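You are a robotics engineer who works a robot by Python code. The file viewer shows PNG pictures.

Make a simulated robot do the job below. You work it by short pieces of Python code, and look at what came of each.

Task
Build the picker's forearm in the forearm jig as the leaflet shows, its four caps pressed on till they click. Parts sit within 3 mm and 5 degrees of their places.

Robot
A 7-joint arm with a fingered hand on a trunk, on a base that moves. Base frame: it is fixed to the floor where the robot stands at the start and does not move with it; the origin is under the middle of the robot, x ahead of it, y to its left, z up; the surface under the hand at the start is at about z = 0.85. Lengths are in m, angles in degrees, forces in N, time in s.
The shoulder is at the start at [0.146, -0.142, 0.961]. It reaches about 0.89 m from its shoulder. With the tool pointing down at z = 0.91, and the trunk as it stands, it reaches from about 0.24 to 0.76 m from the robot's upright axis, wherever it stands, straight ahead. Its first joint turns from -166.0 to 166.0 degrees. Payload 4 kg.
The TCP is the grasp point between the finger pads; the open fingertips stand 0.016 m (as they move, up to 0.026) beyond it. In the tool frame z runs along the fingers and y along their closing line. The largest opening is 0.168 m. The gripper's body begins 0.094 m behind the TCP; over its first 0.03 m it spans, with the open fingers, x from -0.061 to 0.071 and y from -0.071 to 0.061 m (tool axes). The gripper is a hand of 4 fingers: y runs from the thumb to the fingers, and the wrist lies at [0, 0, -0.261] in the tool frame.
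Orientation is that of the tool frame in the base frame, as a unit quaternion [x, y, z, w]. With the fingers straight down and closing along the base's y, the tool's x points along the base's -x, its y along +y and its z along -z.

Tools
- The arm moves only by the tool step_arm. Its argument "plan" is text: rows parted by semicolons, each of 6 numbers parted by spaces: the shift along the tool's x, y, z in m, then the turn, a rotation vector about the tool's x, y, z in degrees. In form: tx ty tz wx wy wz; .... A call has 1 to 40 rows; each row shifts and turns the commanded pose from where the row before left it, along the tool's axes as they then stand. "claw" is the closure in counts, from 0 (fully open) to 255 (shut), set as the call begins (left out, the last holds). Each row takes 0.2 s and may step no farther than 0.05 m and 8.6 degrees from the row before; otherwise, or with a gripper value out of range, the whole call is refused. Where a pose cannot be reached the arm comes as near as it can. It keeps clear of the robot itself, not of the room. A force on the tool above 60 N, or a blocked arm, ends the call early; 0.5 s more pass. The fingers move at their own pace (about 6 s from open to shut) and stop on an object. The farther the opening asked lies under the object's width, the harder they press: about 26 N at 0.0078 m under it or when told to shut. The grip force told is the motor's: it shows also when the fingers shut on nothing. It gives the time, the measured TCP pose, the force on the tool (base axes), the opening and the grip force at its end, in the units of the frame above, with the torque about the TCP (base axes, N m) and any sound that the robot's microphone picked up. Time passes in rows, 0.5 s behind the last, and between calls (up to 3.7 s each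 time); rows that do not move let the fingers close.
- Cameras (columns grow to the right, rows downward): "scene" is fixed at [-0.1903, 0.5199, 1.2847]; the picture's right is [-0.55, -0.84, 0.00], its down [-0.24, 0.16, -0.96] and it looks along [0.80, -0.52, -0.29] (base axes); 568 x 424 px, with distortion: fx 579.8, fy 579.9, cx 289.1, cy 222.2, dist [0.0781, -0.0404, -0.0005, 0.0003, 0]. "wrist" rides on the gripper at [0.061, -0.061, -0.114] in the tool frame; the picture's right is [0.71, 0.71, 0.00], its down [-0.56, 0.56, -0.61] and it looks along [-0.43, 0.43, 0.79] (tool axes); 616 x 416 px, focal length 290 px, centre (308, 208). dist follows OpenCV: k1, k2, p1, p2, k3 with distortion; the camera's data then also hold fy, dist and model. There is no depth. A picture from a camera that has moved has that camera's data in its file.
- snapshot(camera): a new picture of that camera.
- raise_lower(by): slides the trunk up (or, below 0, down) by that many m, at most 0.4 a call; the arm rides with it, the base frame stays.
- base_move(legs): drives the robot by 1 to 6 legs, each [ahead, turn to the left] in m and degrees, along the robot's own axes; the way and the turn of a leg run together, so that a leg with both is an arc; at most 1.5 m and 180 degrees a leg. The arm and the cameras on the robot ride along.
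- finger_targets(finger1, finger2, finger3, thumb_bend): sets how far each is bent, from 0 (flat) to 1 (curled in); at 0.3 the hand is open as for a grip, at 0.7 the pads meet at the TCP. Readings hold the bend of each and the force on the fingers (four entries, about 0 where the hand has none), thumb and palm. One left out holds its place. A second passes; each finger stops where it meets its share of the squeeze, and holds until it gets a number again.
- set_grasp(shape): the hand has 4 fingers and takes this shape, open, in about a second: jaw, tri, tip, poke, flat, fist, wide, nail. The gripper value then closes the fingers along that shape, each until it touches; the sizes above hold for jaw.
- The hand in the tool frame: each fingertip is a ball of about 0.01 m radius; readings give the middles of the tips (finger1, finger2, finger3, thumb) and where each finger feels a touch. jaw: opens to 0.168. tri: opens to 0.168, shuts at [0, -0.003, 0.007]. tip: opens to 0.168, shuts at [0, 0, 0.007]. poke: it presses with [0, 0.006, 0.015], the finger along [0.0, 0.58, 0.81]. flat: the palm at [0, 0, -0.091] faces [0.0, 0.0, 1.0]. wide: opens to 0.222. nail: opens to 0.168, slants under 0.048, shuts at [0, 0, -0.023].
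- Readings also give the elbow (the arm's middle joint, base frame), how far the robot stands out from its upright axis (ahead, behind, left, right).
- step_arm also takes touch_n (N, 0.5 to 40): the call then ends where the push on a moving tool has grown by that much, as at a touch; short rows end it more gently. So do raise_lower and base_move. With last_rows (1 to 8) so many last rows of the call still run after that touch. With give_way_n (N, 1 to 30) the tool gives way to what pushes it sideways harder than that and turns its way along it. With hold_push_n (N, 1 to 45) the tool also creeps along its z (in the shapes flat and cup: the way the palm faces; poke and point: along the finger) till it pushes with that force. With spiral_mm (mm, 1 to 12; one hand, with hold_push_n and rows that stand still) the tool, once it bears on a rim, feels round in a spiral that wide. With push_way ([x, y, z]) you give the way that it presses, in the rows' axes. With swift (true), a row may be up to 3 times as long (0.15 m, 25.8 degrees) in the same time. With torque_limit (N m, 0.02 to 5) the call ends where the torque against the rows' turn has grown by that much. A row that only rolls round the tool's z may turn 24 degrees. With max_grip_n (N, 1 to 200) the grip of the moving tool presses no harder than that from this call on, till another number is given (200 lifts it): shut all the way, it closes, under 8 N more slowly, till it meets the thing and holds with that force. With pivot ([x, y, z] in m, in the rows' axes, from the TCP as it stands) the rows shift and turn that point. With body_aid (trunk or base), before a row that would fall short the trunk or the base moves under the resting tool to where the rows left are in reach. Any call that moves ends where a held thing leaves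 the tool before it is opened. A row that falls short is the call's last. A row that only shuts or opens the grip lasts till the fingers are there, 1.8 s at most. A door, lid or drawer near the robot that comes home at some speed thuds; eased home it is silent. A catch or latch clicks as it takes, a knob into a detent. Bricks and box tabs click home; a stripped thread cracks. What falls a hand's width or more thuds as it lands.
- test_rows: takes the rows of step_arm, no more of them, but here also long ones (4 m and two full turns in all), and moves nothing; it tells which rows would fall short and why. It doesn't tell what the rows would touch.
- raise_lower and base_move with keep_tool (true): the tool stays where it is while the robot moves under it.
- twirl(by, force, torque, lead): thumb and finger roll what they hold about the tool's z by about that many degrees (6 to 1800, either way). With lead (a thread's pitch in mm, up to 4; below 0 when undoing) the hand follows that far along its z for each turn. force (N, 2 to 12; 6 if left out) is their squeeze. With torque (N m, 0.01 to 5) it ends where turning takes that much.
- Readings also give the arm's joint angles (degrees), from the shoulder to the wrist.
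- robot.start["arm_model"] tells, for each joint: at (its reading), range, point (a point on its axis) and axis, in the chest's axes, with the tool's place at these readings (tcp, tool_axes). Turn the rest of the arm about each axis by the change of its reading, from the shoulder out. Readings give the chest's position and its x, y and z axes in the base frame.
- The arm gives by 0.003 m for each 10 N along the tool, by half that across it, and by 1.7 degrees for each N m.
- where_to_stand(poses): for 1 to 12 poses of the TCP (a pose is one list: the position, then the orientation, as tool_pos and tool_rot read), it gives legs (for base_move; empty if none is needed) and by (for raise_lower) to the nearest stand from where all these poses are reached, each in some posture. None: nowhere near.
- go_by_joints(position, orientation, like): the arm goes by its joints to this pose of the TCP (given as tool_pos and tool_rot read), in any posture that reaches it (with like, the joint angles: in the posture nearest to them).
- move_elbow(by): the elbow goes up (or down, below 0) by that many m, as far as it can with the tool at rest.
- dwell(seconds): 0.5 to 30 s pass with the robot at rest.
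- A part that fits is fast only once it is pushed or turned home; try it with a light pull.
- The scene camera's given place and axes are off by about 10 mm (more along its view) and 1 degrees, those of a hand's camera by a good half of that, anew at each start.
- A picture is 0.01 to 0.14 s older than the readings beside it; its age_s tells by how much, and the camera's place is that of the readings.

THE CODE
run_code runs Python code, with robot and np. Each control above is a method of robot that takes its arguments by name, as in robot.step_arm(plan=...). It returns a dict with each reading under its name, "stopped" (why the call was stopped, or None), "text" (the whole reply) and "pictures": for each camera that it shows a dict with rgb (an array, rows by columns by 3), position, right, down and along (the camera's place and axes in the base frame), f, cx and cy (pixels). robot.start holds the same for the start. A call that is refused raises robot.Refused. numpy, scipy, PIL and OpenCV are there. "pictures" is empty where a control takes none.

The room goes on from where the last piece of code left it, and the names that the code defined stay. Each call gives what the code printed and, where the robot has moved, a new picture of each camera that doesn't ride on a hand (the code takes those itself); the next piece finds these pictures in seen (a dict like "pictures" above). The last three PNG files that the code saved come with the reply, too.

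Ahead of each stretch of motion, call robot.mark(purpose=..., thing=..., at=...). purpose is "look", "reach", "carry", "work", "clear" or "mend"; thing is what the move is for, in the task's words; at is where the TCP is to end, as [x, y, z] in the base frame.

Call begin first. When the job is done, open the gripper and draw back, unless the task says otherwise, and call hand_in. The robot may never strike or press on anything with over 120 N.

Request:
begin()

```text
The code runs in /workdir/runs/start0.
t: 0.0
tool_pos: [0.4046, -0.1931, 1.0796]
tool_rot: [0.0, 1.0, 0.0, 0.0]
ft_force: [-0.4, -0.5, 0.8]
moment: [0.02, 0.01, -0.01]
finger_gap: 0.1681
grip_force: 0.1
shape: jaw
bend: [0.3, 0.3, 0.3, 0.3]
finger forces: [0.0, 0.0, 0.0, 0.1, 0.0, 0.1]
fingertips: [[0.093, -0.0005, 0.0072], [0.0002, 0.0938, 0.0068], [-0.0925, -0.0002, 0.0065], [0.0004, -0.0927, 0.0071]]
joint angles: [58.9, -40.4, -11.4, 101.4, -27.6, 90.0, -80.9]
elbow: [0.1277, -0.1364, 1.3073]
trunk travel left (down, up): [-0.524, 0.066]
robot x, y, heading: [0.0027, -0.0013, -0.2]
stands out: [0.509, 0.255, 0.267, 0.298]
chest position: [0.0004, -0.0001, 1.0399]
chest axes: [[1.0, 0.0, 0.0], [0.0, 1.0, 0.0], [0.0, 0.0, 1.0]]
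at 0 s; pictures: scene
```

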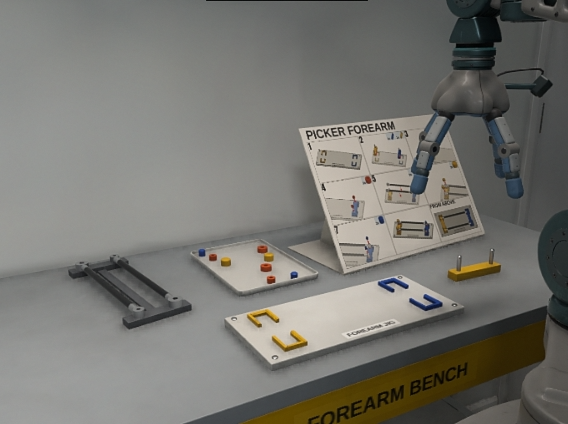

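```python
from PIL import Image
import cv2
print(robot.start.keys())
print(robot.start['arm_model'])
s=robot.snapshot(camera='scene'); w=robot.snapshot(camera='wrist')
print(s['text'],w['text'])
S=s['pictures']['scene']; W=w['pictures']['wrist']
print({k:v for k,v in S.items() if k!='rgb'});print({k:v for k,v in W.items() if k!='rgb'})
Image.fromarray(S['rgb']).resize((568*3,424*3),Image.LANCZOS).save('s.png')
Image.fromarray(W['rgb']).resize((616*2,416*2),Image.LANCZOS).save('w.png')
Image.fromarray(S['rgb'][105:285,290:500]).resize((210*7,180*7),Image.LANCZOS).save('leaf.png')
```

```text
dict_keys(['stopped', 'text', 't', 'tool_pos', 'tool_rot', 'ft_force', 'moment', 'finger_gap', 'grip_force', 'shape', 'bend', 'finger forces', 'fingertips', 'joint angles', 'elbow', 'trunk travel left (down, up)', 'robot x, y, heading', 'stands out', 'chest position', 'chest axes', 'pictures', 'arm_model'])
{'at': [58.94, -40.37, -11.4, 101.4, -27.65, 90.0, -80.93], 'range': [[-164.0, 164.0], [-135.0, 135.0], [-84.0, 118.0], [2.0, 147.0], [-84.0, 84.0], [-115.0, 115.0], [-172.0, 172.0]], 'point': [[0.06, 0.0, -0.1597], [0.1456, -0.1422, -0.0797], [0.1456, -0.1422, 0.0001], [0.1299, -0.1369, 0.2643], [0.3304, -0.2043, 0.3002], [0.4044, -0.1925, 0.3002], [0.4044, -0.1925, 0.2302]], 'axis': [[0.0, 0.0, -1.0], [0.0, 0.0, -1.0], [0.3186, 0.9479, 0.0], [0.3186, 0.9479, 0.0], [0.0, 0.0, -1.0], [-0.1577, 0.9875, 0.0], [0.0, 0.0, -1.0]], 'slides': [False, False, False, False, False, False, False], 'tcp': [0.4044, -0.1925, 0.0394], 'tool_axes': [[-1.0, 0.0, 0.0], [0.0, 1.0, 0.0], [0.0, 0.0, -1.0]]}
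taken taken
{'position': array([-0.1903,  0.5199,  1.2847]), 'right': array([-0.5477, -0.8367,  0.    ]), 'down': array([-0.2421,  0.1585, -0.9572]), 'along': array([ 0.8009, -0.5243, -0.2894]), 'f': 579.8, 'cx': 289.1, 'cy': 222.2, 'fy': 579.9, 'dist': array([ 0.0781, -0.0404, -0.0005,  0.0003,  0.    ]), 'model': 'radial', 'age_s': 0.046}
{'position': array([ 0.3442, -0.2538,  1.1922]), 'right': array([-0.7077,  0.7065, -0.0014]), 'down': array([0.5568, 0.559 , 0.6144]), 'along': array([ 0.4348,  0.434 , -0.7891]), 'f': 289.5, 'cx': 308.0, 'cy': 208.0, 'age_s': 0.035}
at 0 s; pictures: s.png, w.png, leaf.png
```

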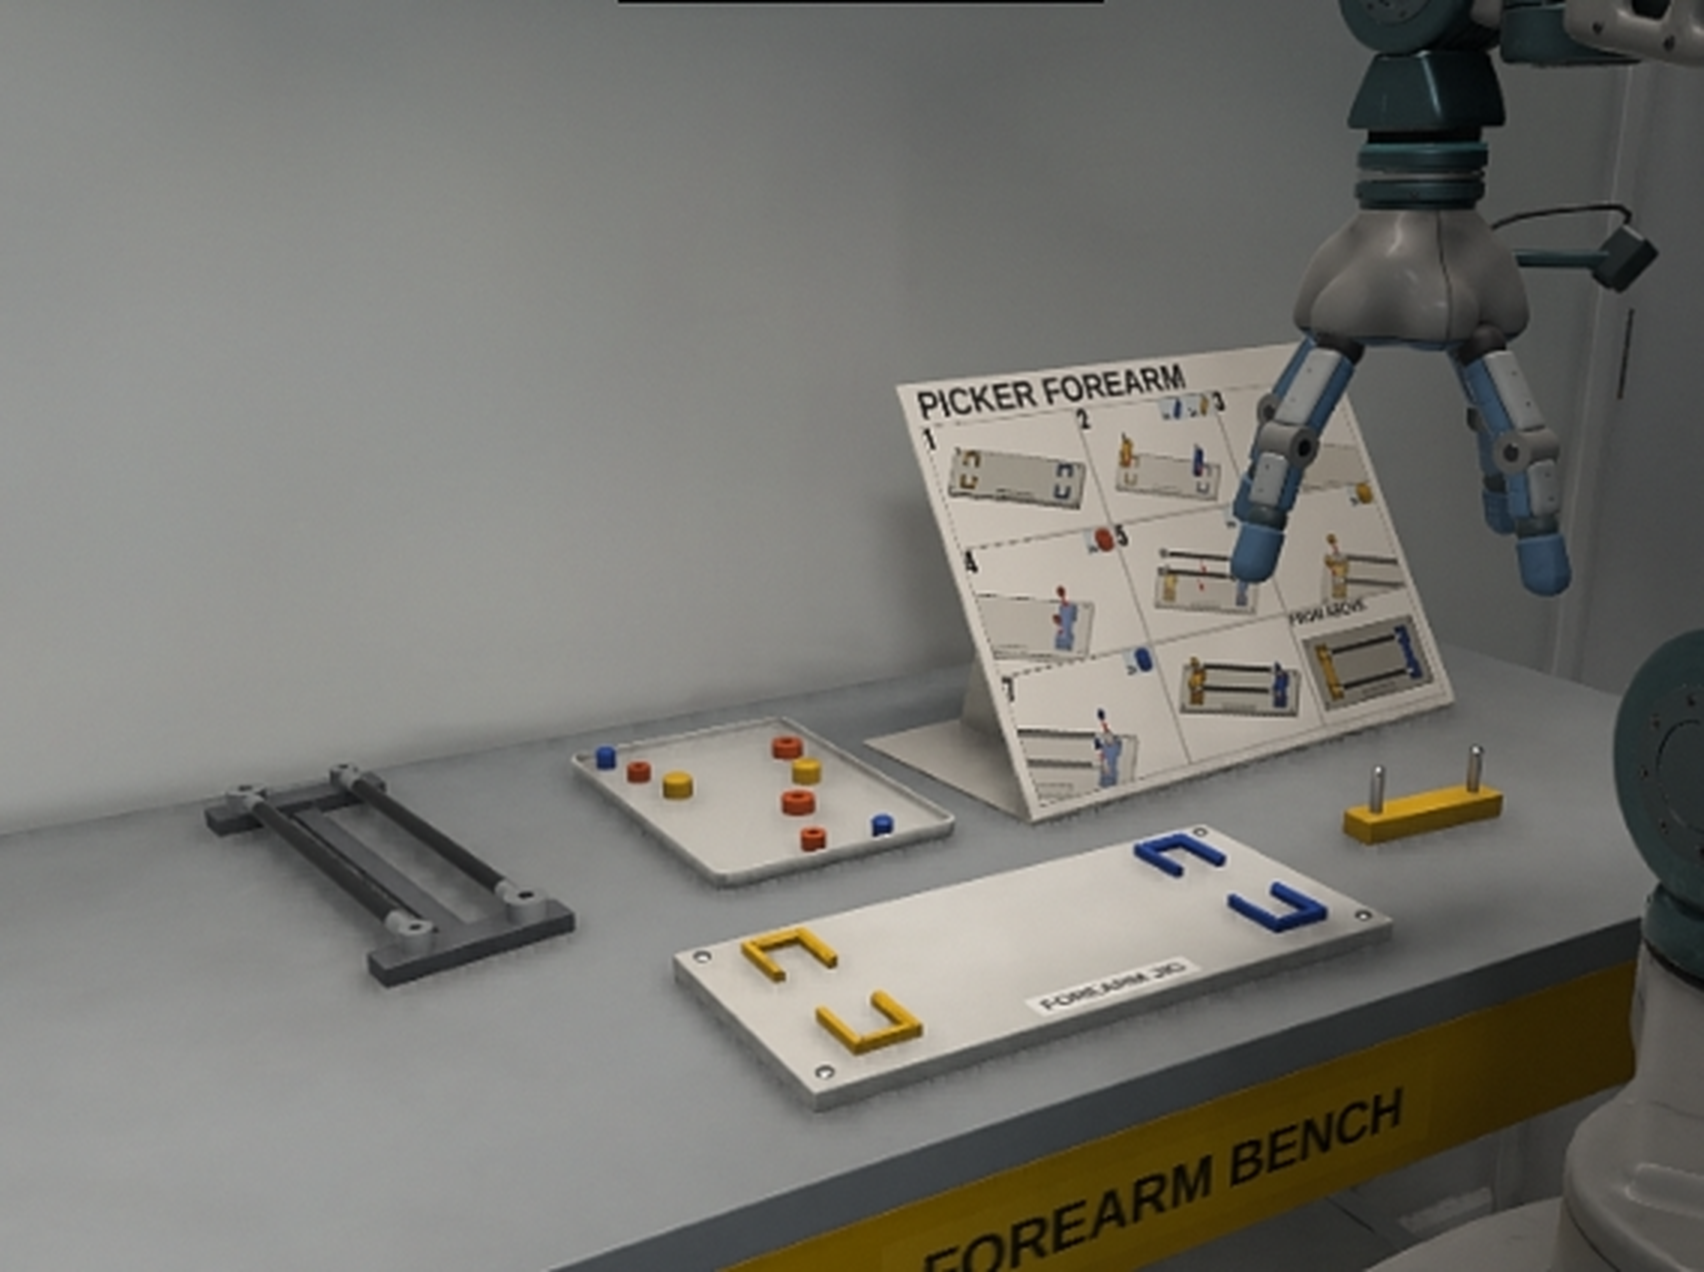

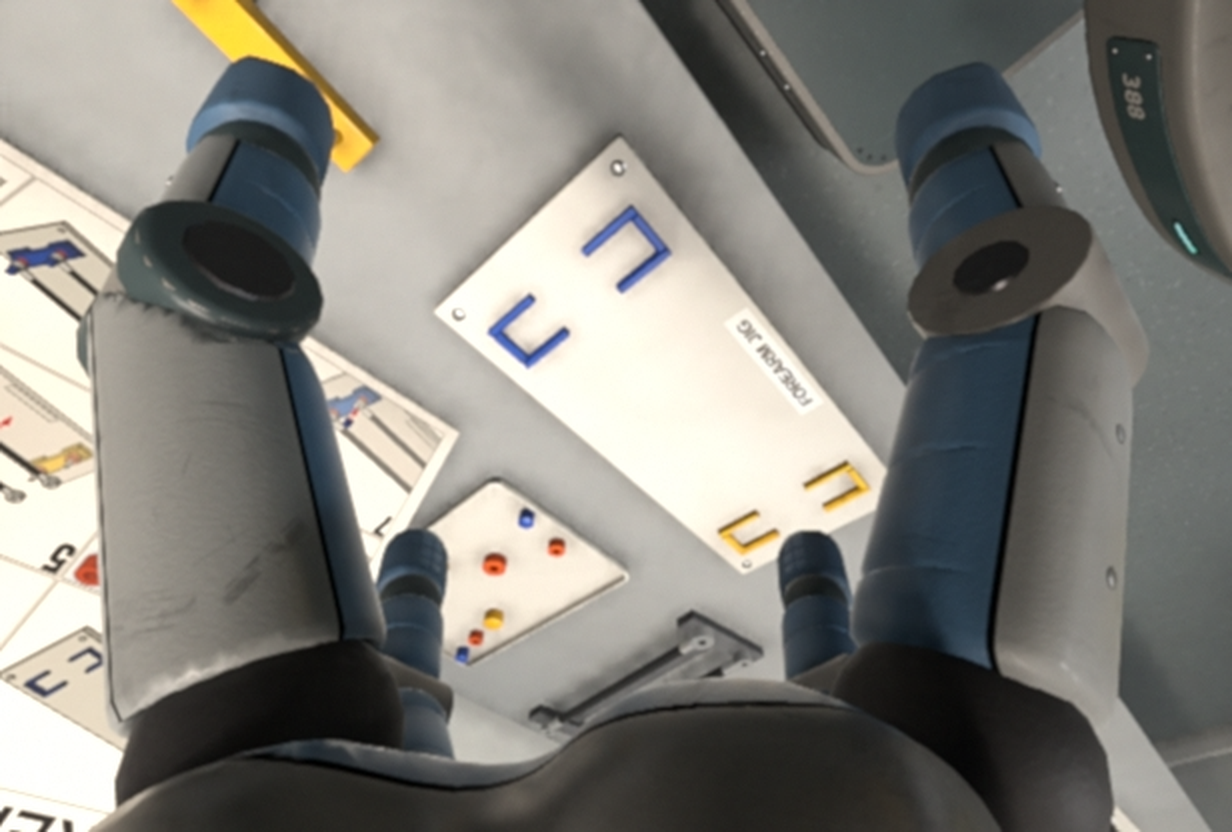

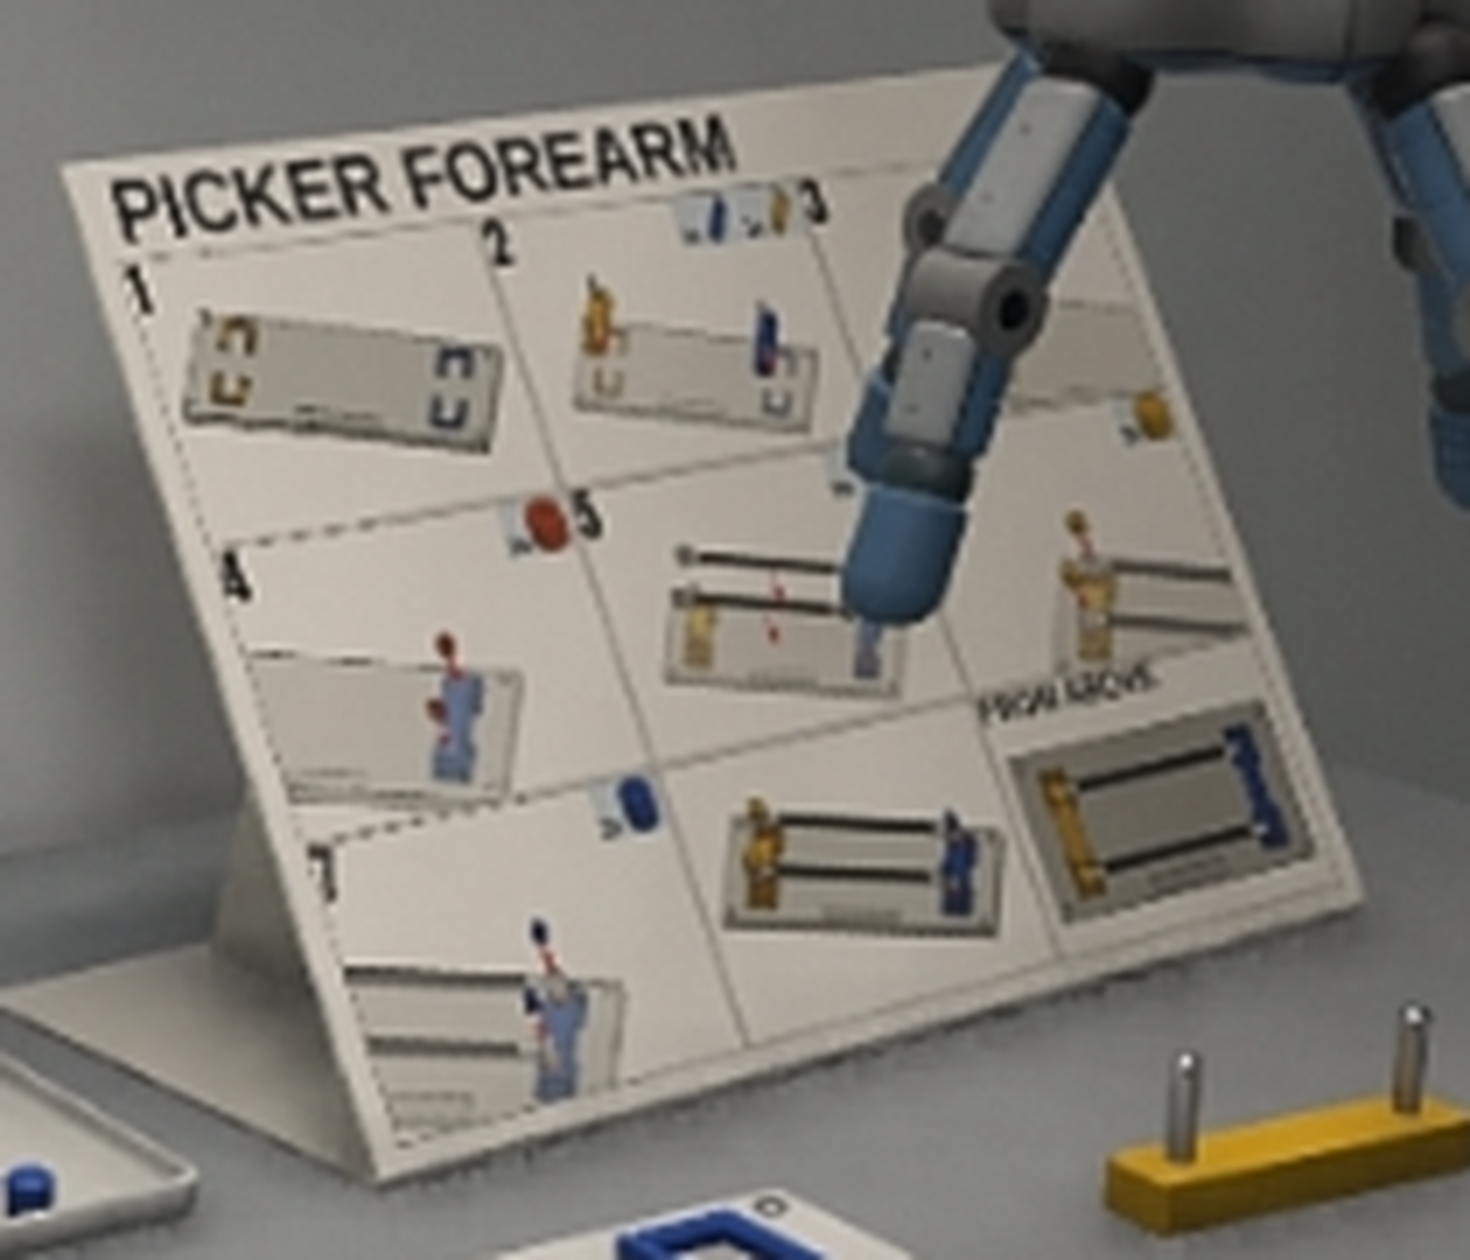

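```python
from scipy.spatial.transform import Rotation as Rot
np.set_printoptions(precision=4,suppress=True,linewidth=160)
def ray(P,u,v):
    if 'dist' in P:
        K=np.array([[P['f'],0,P['cx']],[0,P['fy'],P['cy']],[0,0,1]])
        x,y=cv2.undistortPoints(np.array([[[u,v]]],float),K,np.array(P['dist'],float))[0,0]
    else: x,y=(u-P['cx'])/P['f'],(v-P['cy'])/P['f']
    d=x*np.array(P['right'])+y*np.array(P['down'])+np.array(P['along'])
    return np.array(P['position']),d/np.linalg.norm(d)
def onz(P,u,v,z):
    o,d=ray(P,u,v); return o+d*(z-o[2])/d[2]
def proj(P,X):
    X=np.atleast_2d(X)-P['position']
    c=np.stack([X@P['right'],X@P['down'],X@P['along']],1)
    if 'dist' in P:
        K=np.array([[P['f'],0,P['cx']],[0,P['fy'],P['cy']],[0,0,1]])
        return cv2.projectPoints(c,np.zeros(3),np.zeros(3),K,np.array(P['dist'],float))[0][:,0]
    return np.stack([P['cx']+P['f']*c[:,0]/c[:,2],P['cy']+P['f']*c[:,1]/c[:,2]],1)
def tri(obs):
    A=np.zeros((3,3));b=np.zeros(3)
    for P,u,v in obs:
        o,d=ray(P,u,v);M=np.eye(3)-np.outer(d,d);A+=M;b+=M@o
    X=np.linalg.solve(A,b)
    return X,[proj(P,X)[0]-[u,v] for P,u,v in obs]
pts={'jigFL':(702,957),'jigNL':(825,1072),'jigNR':(1363,915),'jigFR':(1200,832),'ybarL':(1370,843),'ybarR':(1502,815),'leafL':(1032,822),'leafR':(1455,703),'rodA_near':(415,930),'rodB_near':(526,897),'rodA_far':(246,792),'rodB_far':(345,770),'trayNL':(722,885),'trayNR':(955,830),'trayFL':(572,765)}
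for k,(u,v) in pts.items(): print(k,onz(S,u/3-.33,v/3-.33,0.85),onz(S,u/3-.33,v/3-.33,0.865))
print(tri([(S,1363/3-.33,915/3-.33),(W,618/2-.25,168/2-.25)]))
print(tri([(S,1200/3-.33,832/3-.33),(W,459/2-.25,315/2-.25)]))
print(tri([(S,702/3-.33,957/3-.33),(W,747/2-.25,564/2-.25)]))
print(tri([(S,882/3-.33,824/3-.33),(W,526/2-.25,518/2-.25)]))
print(tri([(S,605/3-.33,757/3-.33),(W,461/2-.25,654/2-.25)]))
print(tri([(S,526/3-.33,895/3-.33),(W,702/2-.25,642/2-.25)]))
```

```text
jigFL [0.5981 0.1143 0.85  ] [0.5709 0.1283 0.865 ]
jigNL [0.4548 0.1228 0.85  ] [0.4325 0.1365 0.865 ]
jigNR [ 0.4364 -0.2358  0.85  ] [ 0.4148 -0.2097  0.865 ]
jigFR [ 0.5816 -0.2455  0.85  ] [ 0.555  -0.2191  0.865 ]
ybarL [ 0.5089 -0.3241  0.85  ] [ 0.4848 -0.295   0.865 ]
ybarR [ 0.4951 -0.4356  0.85  ] [ 0.4715 -0.4026  0.865 ]
leafL [ 0.6552 -0.1641  0.85  ] [ 0.626  -0.1405  0.865 ]
leafR [ 0.6724 -0.6077  0.85  ] [ 0.6427 -0.5688  0.865 ]
rodA_near [0.7199 0.2349 0.85  ] [0.6885 0.2447 0.865 ]
rodB_near [0.7274 0.1645 0.85  ] [0.6958 0.1767 0.865 ]
rodA_far [0.9995 0.2566 0.85  ] [0.9584 0.2657 0.865 ]
rodB_far [1.0058 0.1865 0.85  ] [0.9645 0.198  0.865 ]
trayNL [0.678  0.0582 0.85  ] [0.6481 0.0741 0.865 ]
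trayNR [ 0.6718 -0.1128  0.85  ] [ 0.6421 -0.091   0.865 ]
trayFL [0.9259 0.0467 0.85  ] [0.8874 0.0631 0.865 ]
(array([ 0.4027, -0.1947,  0.8736]), [array([-0.1649, -0.0747]), array([ 0.0574, -0.312 ])])
(array([ 0.5344, -0.2016,  0.8744]), [array([1.063 , 0.7805]), array([-0.3107,  1.8742])])
(array([0.5633, 0.1301, 0.8655]), [array([1.2672, 1.7898]), array([-0.2677,  1.9249])])
(array([ 0.657 , -0.049 ,  0.8684]), [array([1.7554, 2.3984]), array([-0.7028,  3.3165])])
(array([0.8754, 0.0408, 0.8646]), [array([1.1486, 2.472 ]), array([-0.7141,  2.8198])])
(array([0.6644, 0.1868, 0.8762]), [array([1.2901, 2.3581]), array([-0.2675,  2.3324])])
at 0 s; pictures: none, as the robot has not moved
```

```python
from scipy.spatial.transform import Slerp
R0=Rot.from_quat([0,1,0,0])
def Ryaw(a): return Rot.from_euler('z',a,degrees=True)*R0
class St: pass
st=St(); st.p=np.array(robot.start['tool_pos'],float); st.R=R0; st.last=robot.start
LOG=[]
def brief(r):
    e=(Rot.from_quat(r['tool_rot'])*R0.inv()).as_euler('xyz',degrees=True)
    print('t',r['t'],'pos',np.array(r['tool_pos']),'cmd',st.p,'eul',e.round(2),'F',r['ft_force'],'M',r['moment'],'gap',r['finger_gap'],'grip',r['grip_force'],'ff',r['finger forces'],'stop',r['stopped'])
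    for l in r['text'].split('\n'):
        if not any(l.startswith(k) for k in ['t:','tool_pos','tool_rot','ft_force','moment','finger_gap','grip_force','shape','bend','finger forces','fingertips','joint angles','elbow','trunk travel','robot x','stands out','chest ']): print('   >',l)
def rows_from(poses,p=None,R=None):
    p=st.p.copy() if p is None else p; R=st.R if R is None else R; rows=[]
    for q,Q in poses:
        rows.append(np.r_[R.inv().apply(q-p),(R.inv()*Q).as_rotvec(degrees=True)]); p,R=q,Q
    return rows
def txt(rows): return '; '.join(' '.join('%.5f'%x for x in r) for r in rows)
def path(wps,v=0.04,w=8.0,blend=0.03,ease=True):
    # wps: list of (pos,Rot); rounded corners, eased ends
    P=[st.p.copy()]+[np.array(a,float) for a,_ in wps]; Rs=[st.R]+[b for _,b in wps]
    cost=[max(np.linalg.norm(P[i+1]-P[i])/v,np.degrees((Rs[i].inv()*Rs[i+1]).magnitude())/w,1e-3) for i in range(len(P)-1)]
    T=np.r_[0,np.cumsum(cost)]; sl=Slerp(T,Rot.concatenate(Rs)); P=np.array(P)
    def lin(t): return np.array([np.interp(t,T,P[:,k]) for k in range(3)])
    def pos(t):
        for i in range(1,len(P)-1):
            la,lb=np.linalg.norm(P[i]-P[i-1])+1e-9,np.linalg.norm(P[i+1]-P[i])+1e-9
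            ta=min(blend/la,0.5)*cost[i-1]; tb=min(blend/lb,0.5)*cost[i]
            if T[i]-ta<t<T[i]+tb:
                s=(t-(T[i]-ta))/(ta+tb); return (1-s)**2*lin(T[i]-ta)+2*s*(1-s)*P[i]+s*s*lin(T[i]+tb)
        return lin(t)
    n=max(1,int(np.ceil(T[-1])))
    while True:
        wt=np.ones(n)
        if ease and n>=3: wt[0]=wt[-1]=0.5
        ts=np.cumsum(wt)/wt.sum()*T[-1]; ts[-1]=T[-1]
        poses=[(pos(t),sl(min(t,T[-1]))) for t in ts]; rows=rows_from(poses)
        if all(np.linalg.norm(r[:3])<=min(0.0495,v*1.2) and np.linalg.norm(r[3:])<=8.5 for r in rows): return poses,rows
        n+=1
def after(r,p,R):
    st.last=r
    if r['stopped']: st.p=np.array(r['tool_pos'],float); st.R=Rot.from_quat(r['tool_rot']) if np.degrees((Rot.from_quat(r['tool_rot']).inv()*R).magnitude())>1.5 else R
    else: st.p=np.array(p,float); st.R=R
    brief(r); return r
def go(wps,v=0.04,w=8.0,blend=0.03,still=0,**kw):
    poses,rows=path(wps,v,w,blend); rows+= [np.zeros(6)]*still
    r=robot.step_arm(plan=txt(rows),**kw); return after(r,*poses[-1])
def test(wps,**k):
    poses,rows=path(wps,**k); print(len(rows),robot.test_rows(plan=txt(rows))['text'])
def snap(name,scale=2,r=None):
    P=robot.snapshot(camera='wrist')['pictures']['wrist']; r=st.last
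    P['tp']=np.array(r['tool_pos'],float);P['tR']=Rot.from_quat(r['tool_rot']);P['tips']=np.array(r['fingertips']);P['cp']=st.p.copy();P['cR']=st.R
    PICS[name]=P
    if scale: Image.fromarray(P['rgb']).resize((616*scale,416*scale),Image.LANCZOS).save(name+'.png')
    return P
def crop(P,u0,v0,u1,v1,k,fn,rot=0):
    im=Image.fromarray(P['rgb'][v0:v1,u0:u1]).resize(((u1-u0)*k,(v1-v0)*k),Image.BICUBIC)
    if rot: im=im.rotate(rot,expand=True)
    im.save(fn)
PICS={}; SC={'s0':S}
W['tp']=st.p.copy();W['tR']=R0;W['tips']=np.array(robot.start['fingertips']);W['cp']=st.p.copy();W['cR']=R0;PICS['w0']=W
test([([0.46,-0.33,1.08],Ryaw(-50))])
robot.mark(purpose='reach',thing='yellow crossbar',at=[0.46,-0.33,1.08])
r=robot.set_grasp(shape='tip'); print(r['text'])
r=go([([0.46,-0.33,1.08],Ryaw(-50))])
print(r['text'], r['pictures'].keys())
snap('w1')
```

```text
7 every row is in reach
fingertips at the last pose, as now bent (base frame): [[0.4, -0.258, 1.073], [0.531, -0.27, 1.073], [0.52, -0.401, 1.073], [0.389, -0.389, 1.073]]
t: 0.9
tool_pos: [0.4046, -0.1931, 1.0796]
tool_rot: [0.0, 1.0, 0.0, 0.0]
ft_force: [0.1, -0.2, -0.1]
moment: [0.01, 0.04, 0.0]
finger_gap: 0.1681
grip_force: 0.0
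shape: tip
bend: [0.09, 0.3, 0.09, 0.3]
finger forces: [0.0, 0.1, 0.0, 0.0, 0.0, 0.1]
fingertips: [[0.1197, -0.0003, -0.009], [0.0002, 0.0938, 0.0068], [-0.1205, 0.0, -0.0094], [0.0004, -0.0927, 0.0071]]
joint angles: [58.9, -40.4, -11.4, 101.4, -27.6, 90.0, -80.9]
elbow: [0.1277, -0.1364, 1.3073]
trunk travel left (down, up): [-0.524, 0.066]
robot x, y, heading: [0.0027, -0.0013, -0.2]
stands out: [0.538, 0.255, 0.267, 0.298]
chest position: [0.0004, -0.0002, 1.0399]
chest axes: [[1.0, 0.0, 0.0], [0.0, 1.0, 0.0], [0.0, 0.0, 1.0]]
t 2.8 pos [ 0.4593 -0.3284  1.0817] cmd [ 0.46 -0.33  1.08] eul [  0.1    0.05 -50.31] F [1.4, -0.9, 0.2] M [-0.04, 0.0, -0.01] gap 0.1681 grip 0.1 ff [0.0, 0.1, 0.0, 0.1, 0.0, 0.0] stop None
   > joints allow a turn about the tool's z of: [260.0, -100.0]
t: 2.8
tool_pos: [0.4593, -0.3284, 1.0817]
tool_rot: [0.425, 0.905, 0.001, 0.0]
ft_force: [1.4, -0.9, 0.2]
moment: [-0.04, 0.0, -0.01]
finger_gap: 0.1681
grip_force: 0.1
shape: tip
bend: [0.04, 0.3, 0.04, 0.3]
finger forces: [0.0, 0.1, 0.0, 0.1, 0.0, 0.0]
fingertips: [[0.1242, -0.0007, -0.0127], [0.0002, 0.0938, 0.0068], [-0.1236, -0.0005, -0.0136], [0.0004, -0.0927, 0.0071]]
joint angles: [52.7, -20.0, 8.3, 79.4, 3.2, 92.4, -75.6]
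elbow: [0.2206, -0.1712, 1.291]
joints allow a turn about the tool's z of: [260.0, -100.0]
trunk travel left (down, up): [-0.524, 0.066]
robot x, y, heading: [0.0027, -0.0013, -0.2]
stands out: [0.555, 0.255, 0.267, 0.44]
chest position: [0.0003, -0.0002, 1.0397]
chest axes: [[1.0, 0.0, 0.0001], [0.0, 1.0, 0.0001], [-0.0001, -0.0001, 1.0]] dict_keys([])
at 3 s; pictures: scene, w1.png
```

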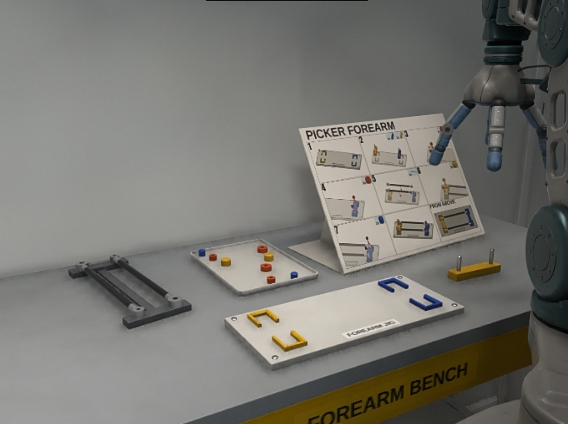

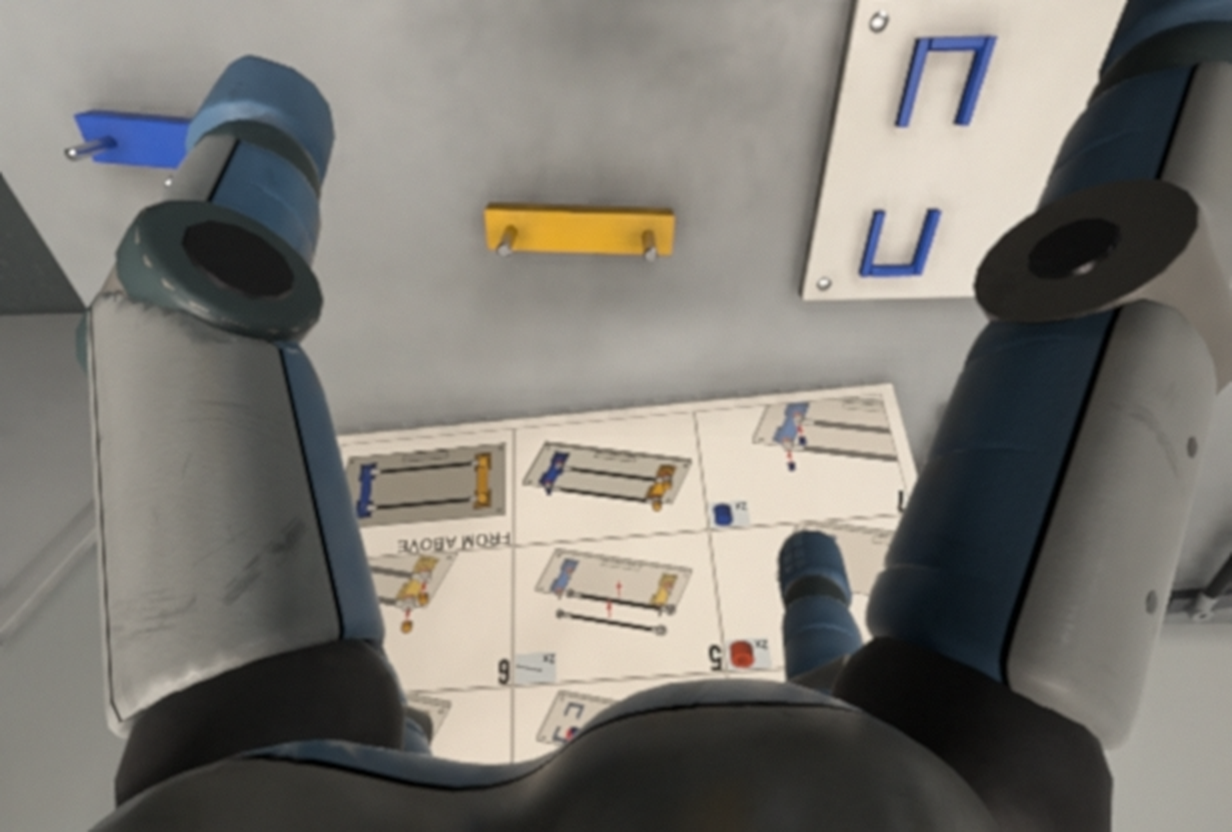

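```python
SC['s1']=seen['scene']
W1=PICS['w1']
crop(W1,160,185,470,385,5,'a.png',180)
crop(W1,230,90,350,140,12,'b.png')
crop(seen['scene'],290,105,500,285,7,'c.png')
for P in (W,W1):
    Rm=P['tR'].inv(); print(Rm.apply(P['position']-P['tp']),Rm.apply(P['right']),Rm.apply(P['down']),Rm.apply(P['along']))
```

```text
[ 0.0604 -0.0607 -0.1126] [0.7077 0.7065 0.0014] [-0.5568  0.559  -0.6144] [-0.4348  0.434   0.7891]
[ 0.0587 -0.061  -0.1121] [ 0.706   0.7082 -0.001 ] [-0.5589  0.5564 -0.6148] [-0.4348  0.4346  0.7887]
at 3 s; pictures: a.png, b.png, c.png
```

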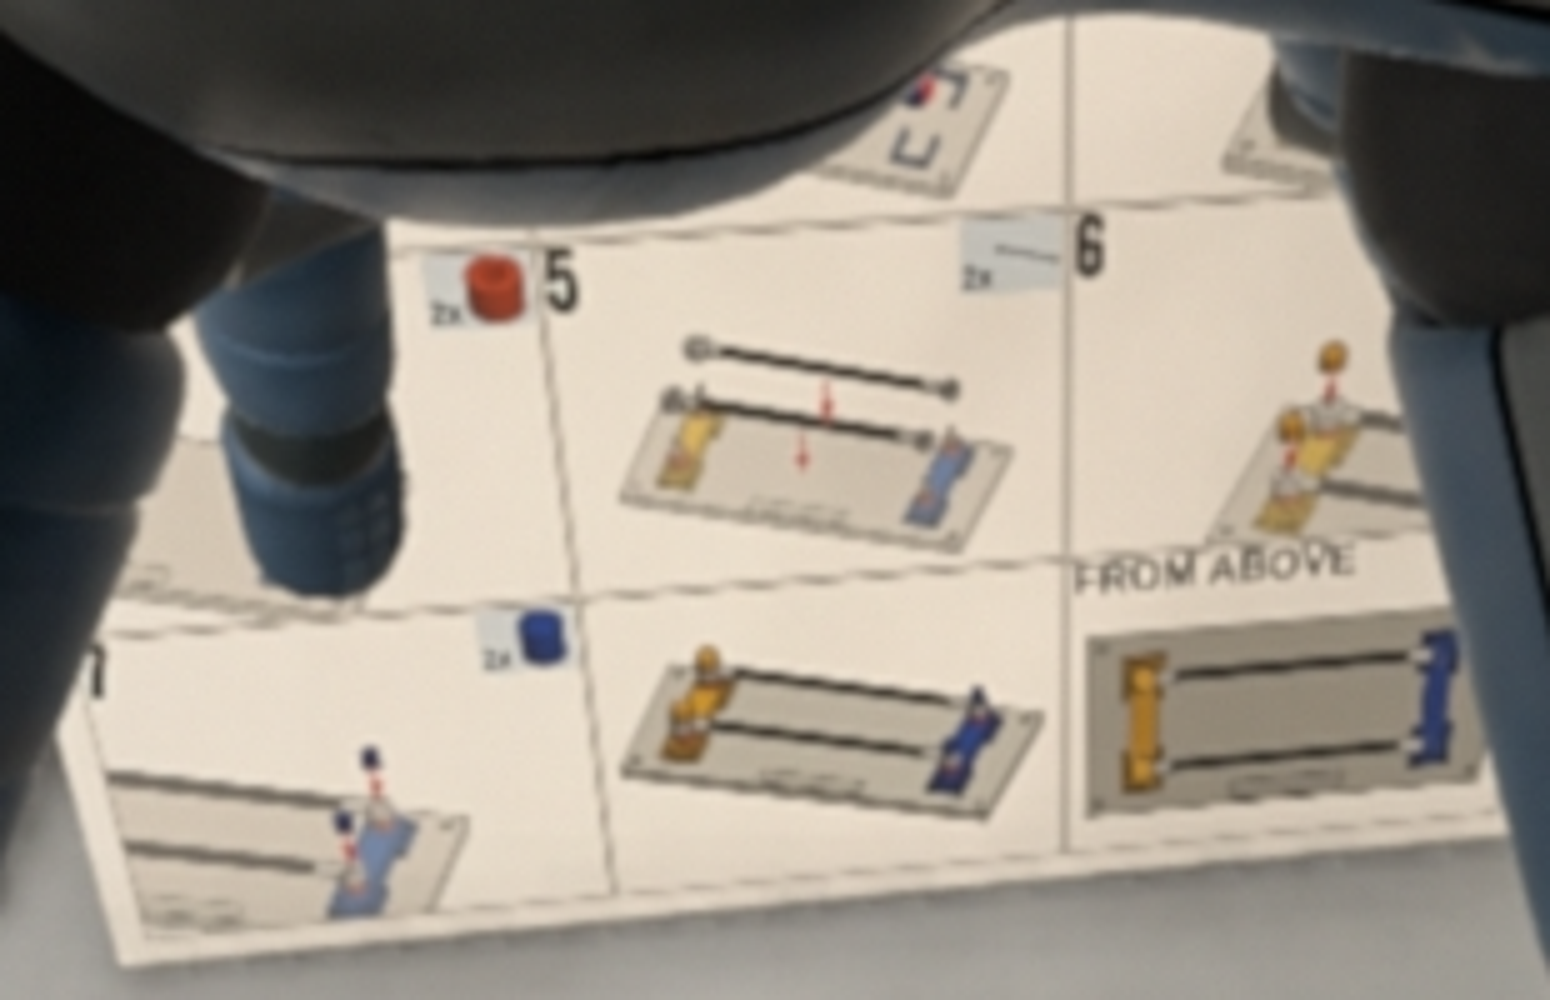

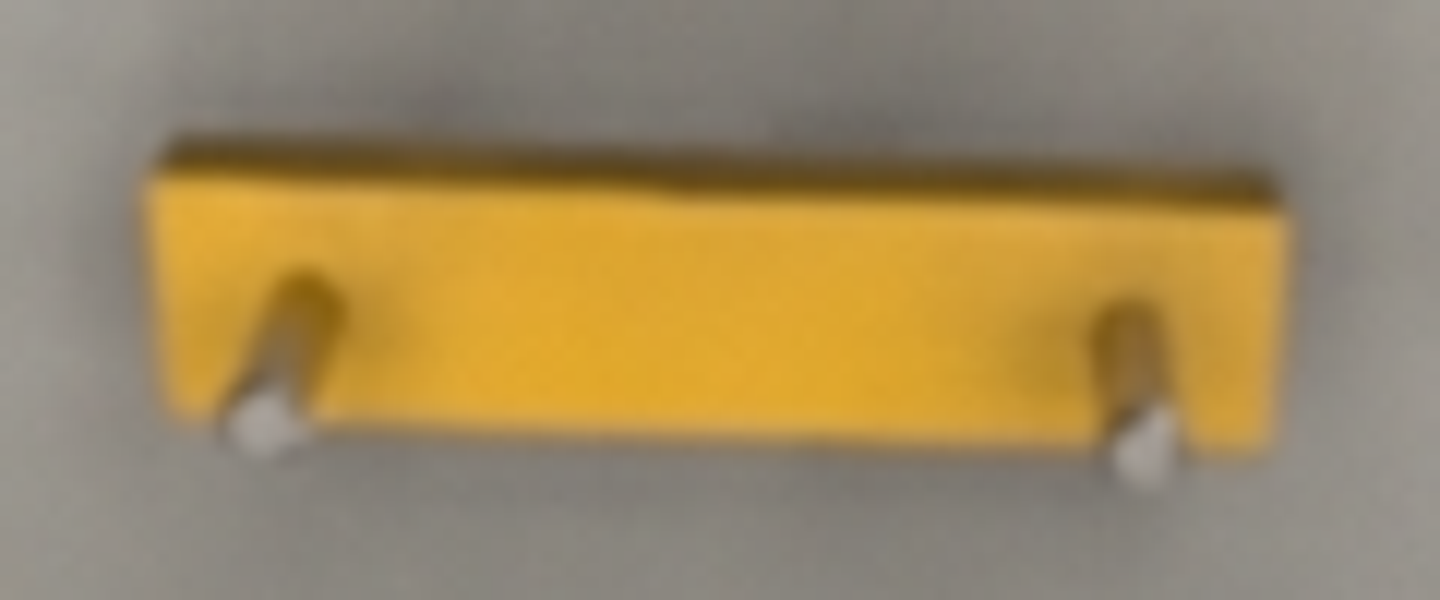

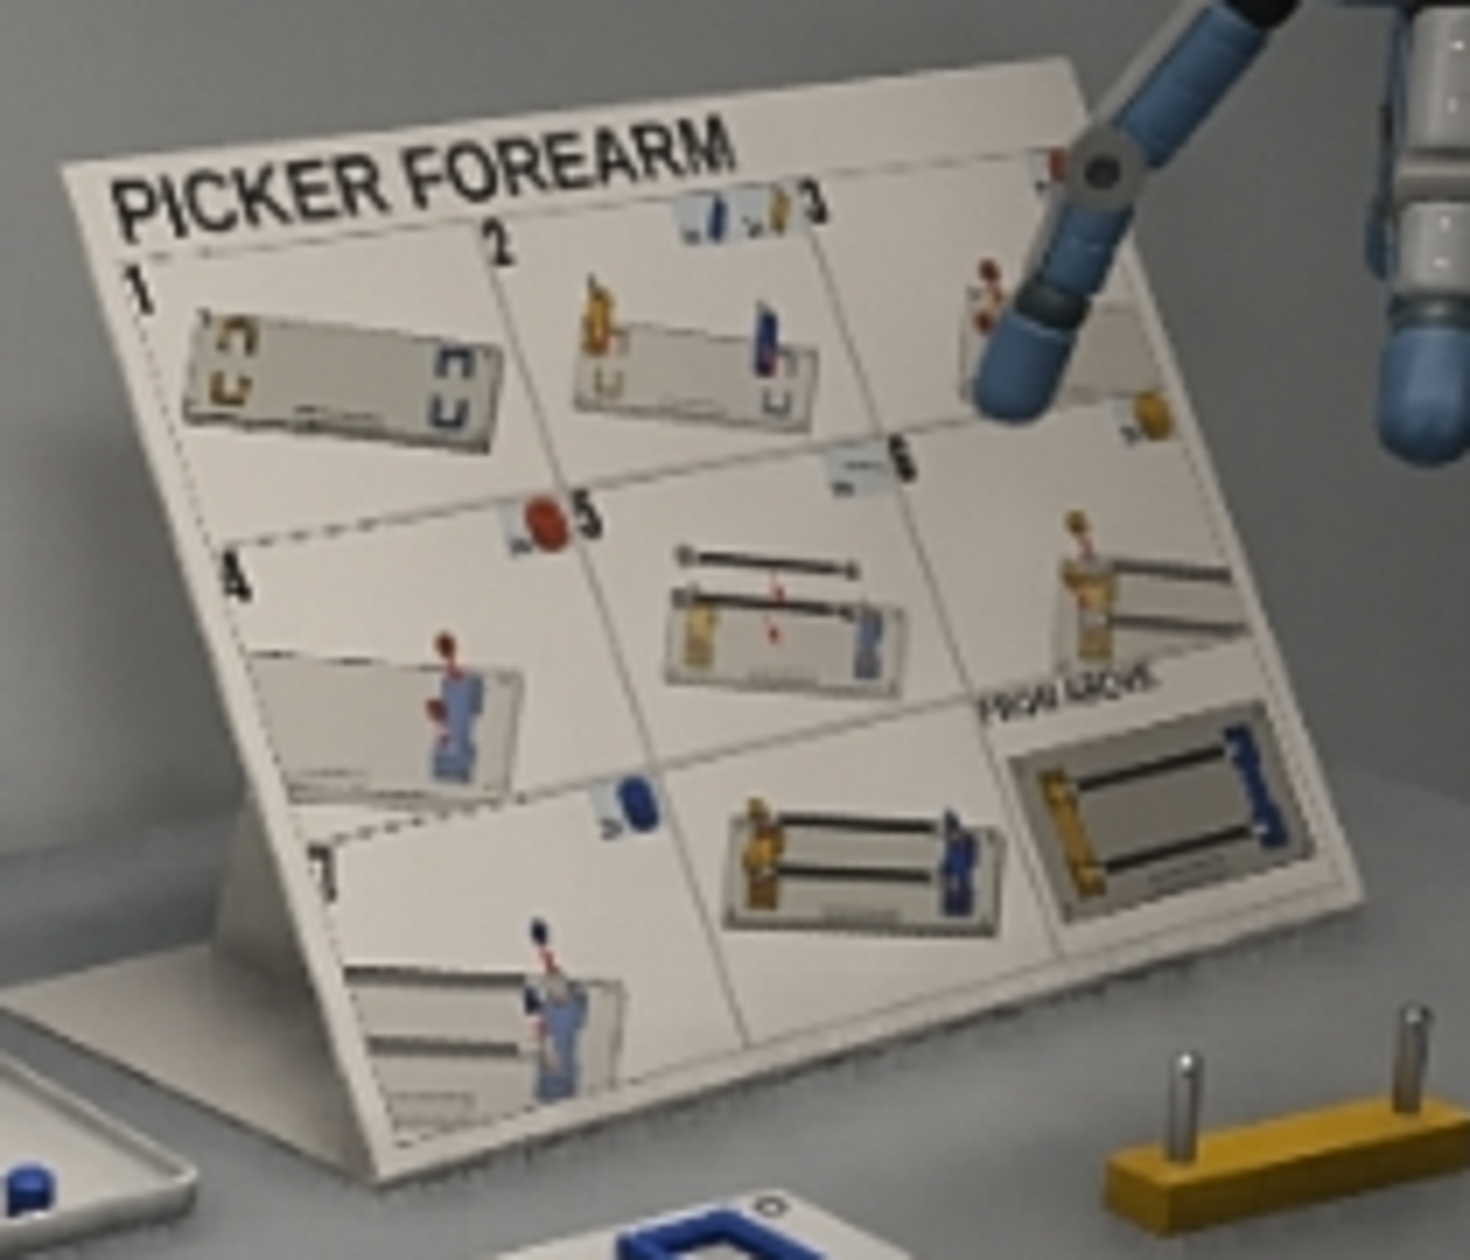

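```python
from PIL import ImageDraw
print(robot.snapshot(camera='wrist').keys())
def gcrop(P,u0,v0,u1,v1,k,pts=None,lines=None,step=10,gamma=1.0):
    u0,v0,u1,v1=[int(round(x)) for x in (u0,v0,u1,v1)]
    a=P['rgb'] if gamma==1 else (255*(P['rgb']/255.)**gamma).astype(np.uint8)
    im=Image.fromarray(a).crop((u0,v0,u1,v1)).resize(((u1-u0)*k,(v1-v0)*k),Image.BICUBIC); d=ImageDraw.Draw(im)
    f=lambda u,v:((u-u0+.5)*k,(v-v0+.5)*k)
    for u in range(-(-u0//step)*step,u1,step):
        d.text((f(u,0)[0]-8,0),str(u),fill=(0,255,0))
        for v in range(-(-v0//step)*step,v1,step):
            x,y=f(u,v); d.line([x-2,y,x+2,y],fill=(0,200,0)); d.line([x,y-2,x,y+2],fill=(0,200,0))
    for v in range(-(-v0//step)*step,v1,step): d.text((0,f(0,v)[1]-5),str(v),fill=(0,255,0))
    if pts is not None:
        for u,v in pts: x,y=f(u,v); d.ellipse([x-2,y-2,x+2,y+2],fill=(255,0,255))
    if lines is not None:
        for L in lines: d.line([f(*p) for p in L],fill=(0,255,255),width=1)
    return im
def sheet(ims,fn,cols=2):
    w=max(i.width for i in ims);h=max(i.height for i in ims);rows=-(-len(ims)//cols)
    o=Image.new('RGB',(w*cols,h*rows))
    for n,i in enumerate(ims): o.paste(i,((n%cols)*w,(n//cols)*h))
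    o.save(fn)
gcrop(W1,395,0,515,155,9).save('a.png')
gcrop(W,210,60,450,295,6).save('b.png')
gcrop(S,220,245,510,375,6).save('c.png')
for z in (0.862,0.866):
    c=np.array([onz(W1,230+u/12-.5,90+v/12-.5,z) for u,v in [(142,172),(1295,212),(1275,458),(168,420)]])
    print(c,c.mean(0),np.linalg.norm(c-np.roll(c,1,0),axis=1))
```

```text
dict_keys(['stopped', 'text', 'taken', 'pictures'])
[[ 0.4762 -0.407   0.862 ]
 [ 0.4903 -0.2986  0.862 ]
 [ 0.5146 -0.3013  0.862 ]
 [ 0.5003 -0.4101  0.862 ]] [ 0.4953 -0.3542  0.862 ] [0.0243 0.1093 0.0244 0.1097]
[[ 0.475  -0.4059  0.866 ]
 [ 0.4889 -0.2989  0.866 ]
 [ 0.5129 -0.3016  0.866 ]
 [ 0.4987 -0.409   0.866 ]] [ 0.4939 -0.3539  0.866 ] [0.024  0.108  0.0241 0.1084]
at 3 s; pictures: a.png, b.png, c.png
```

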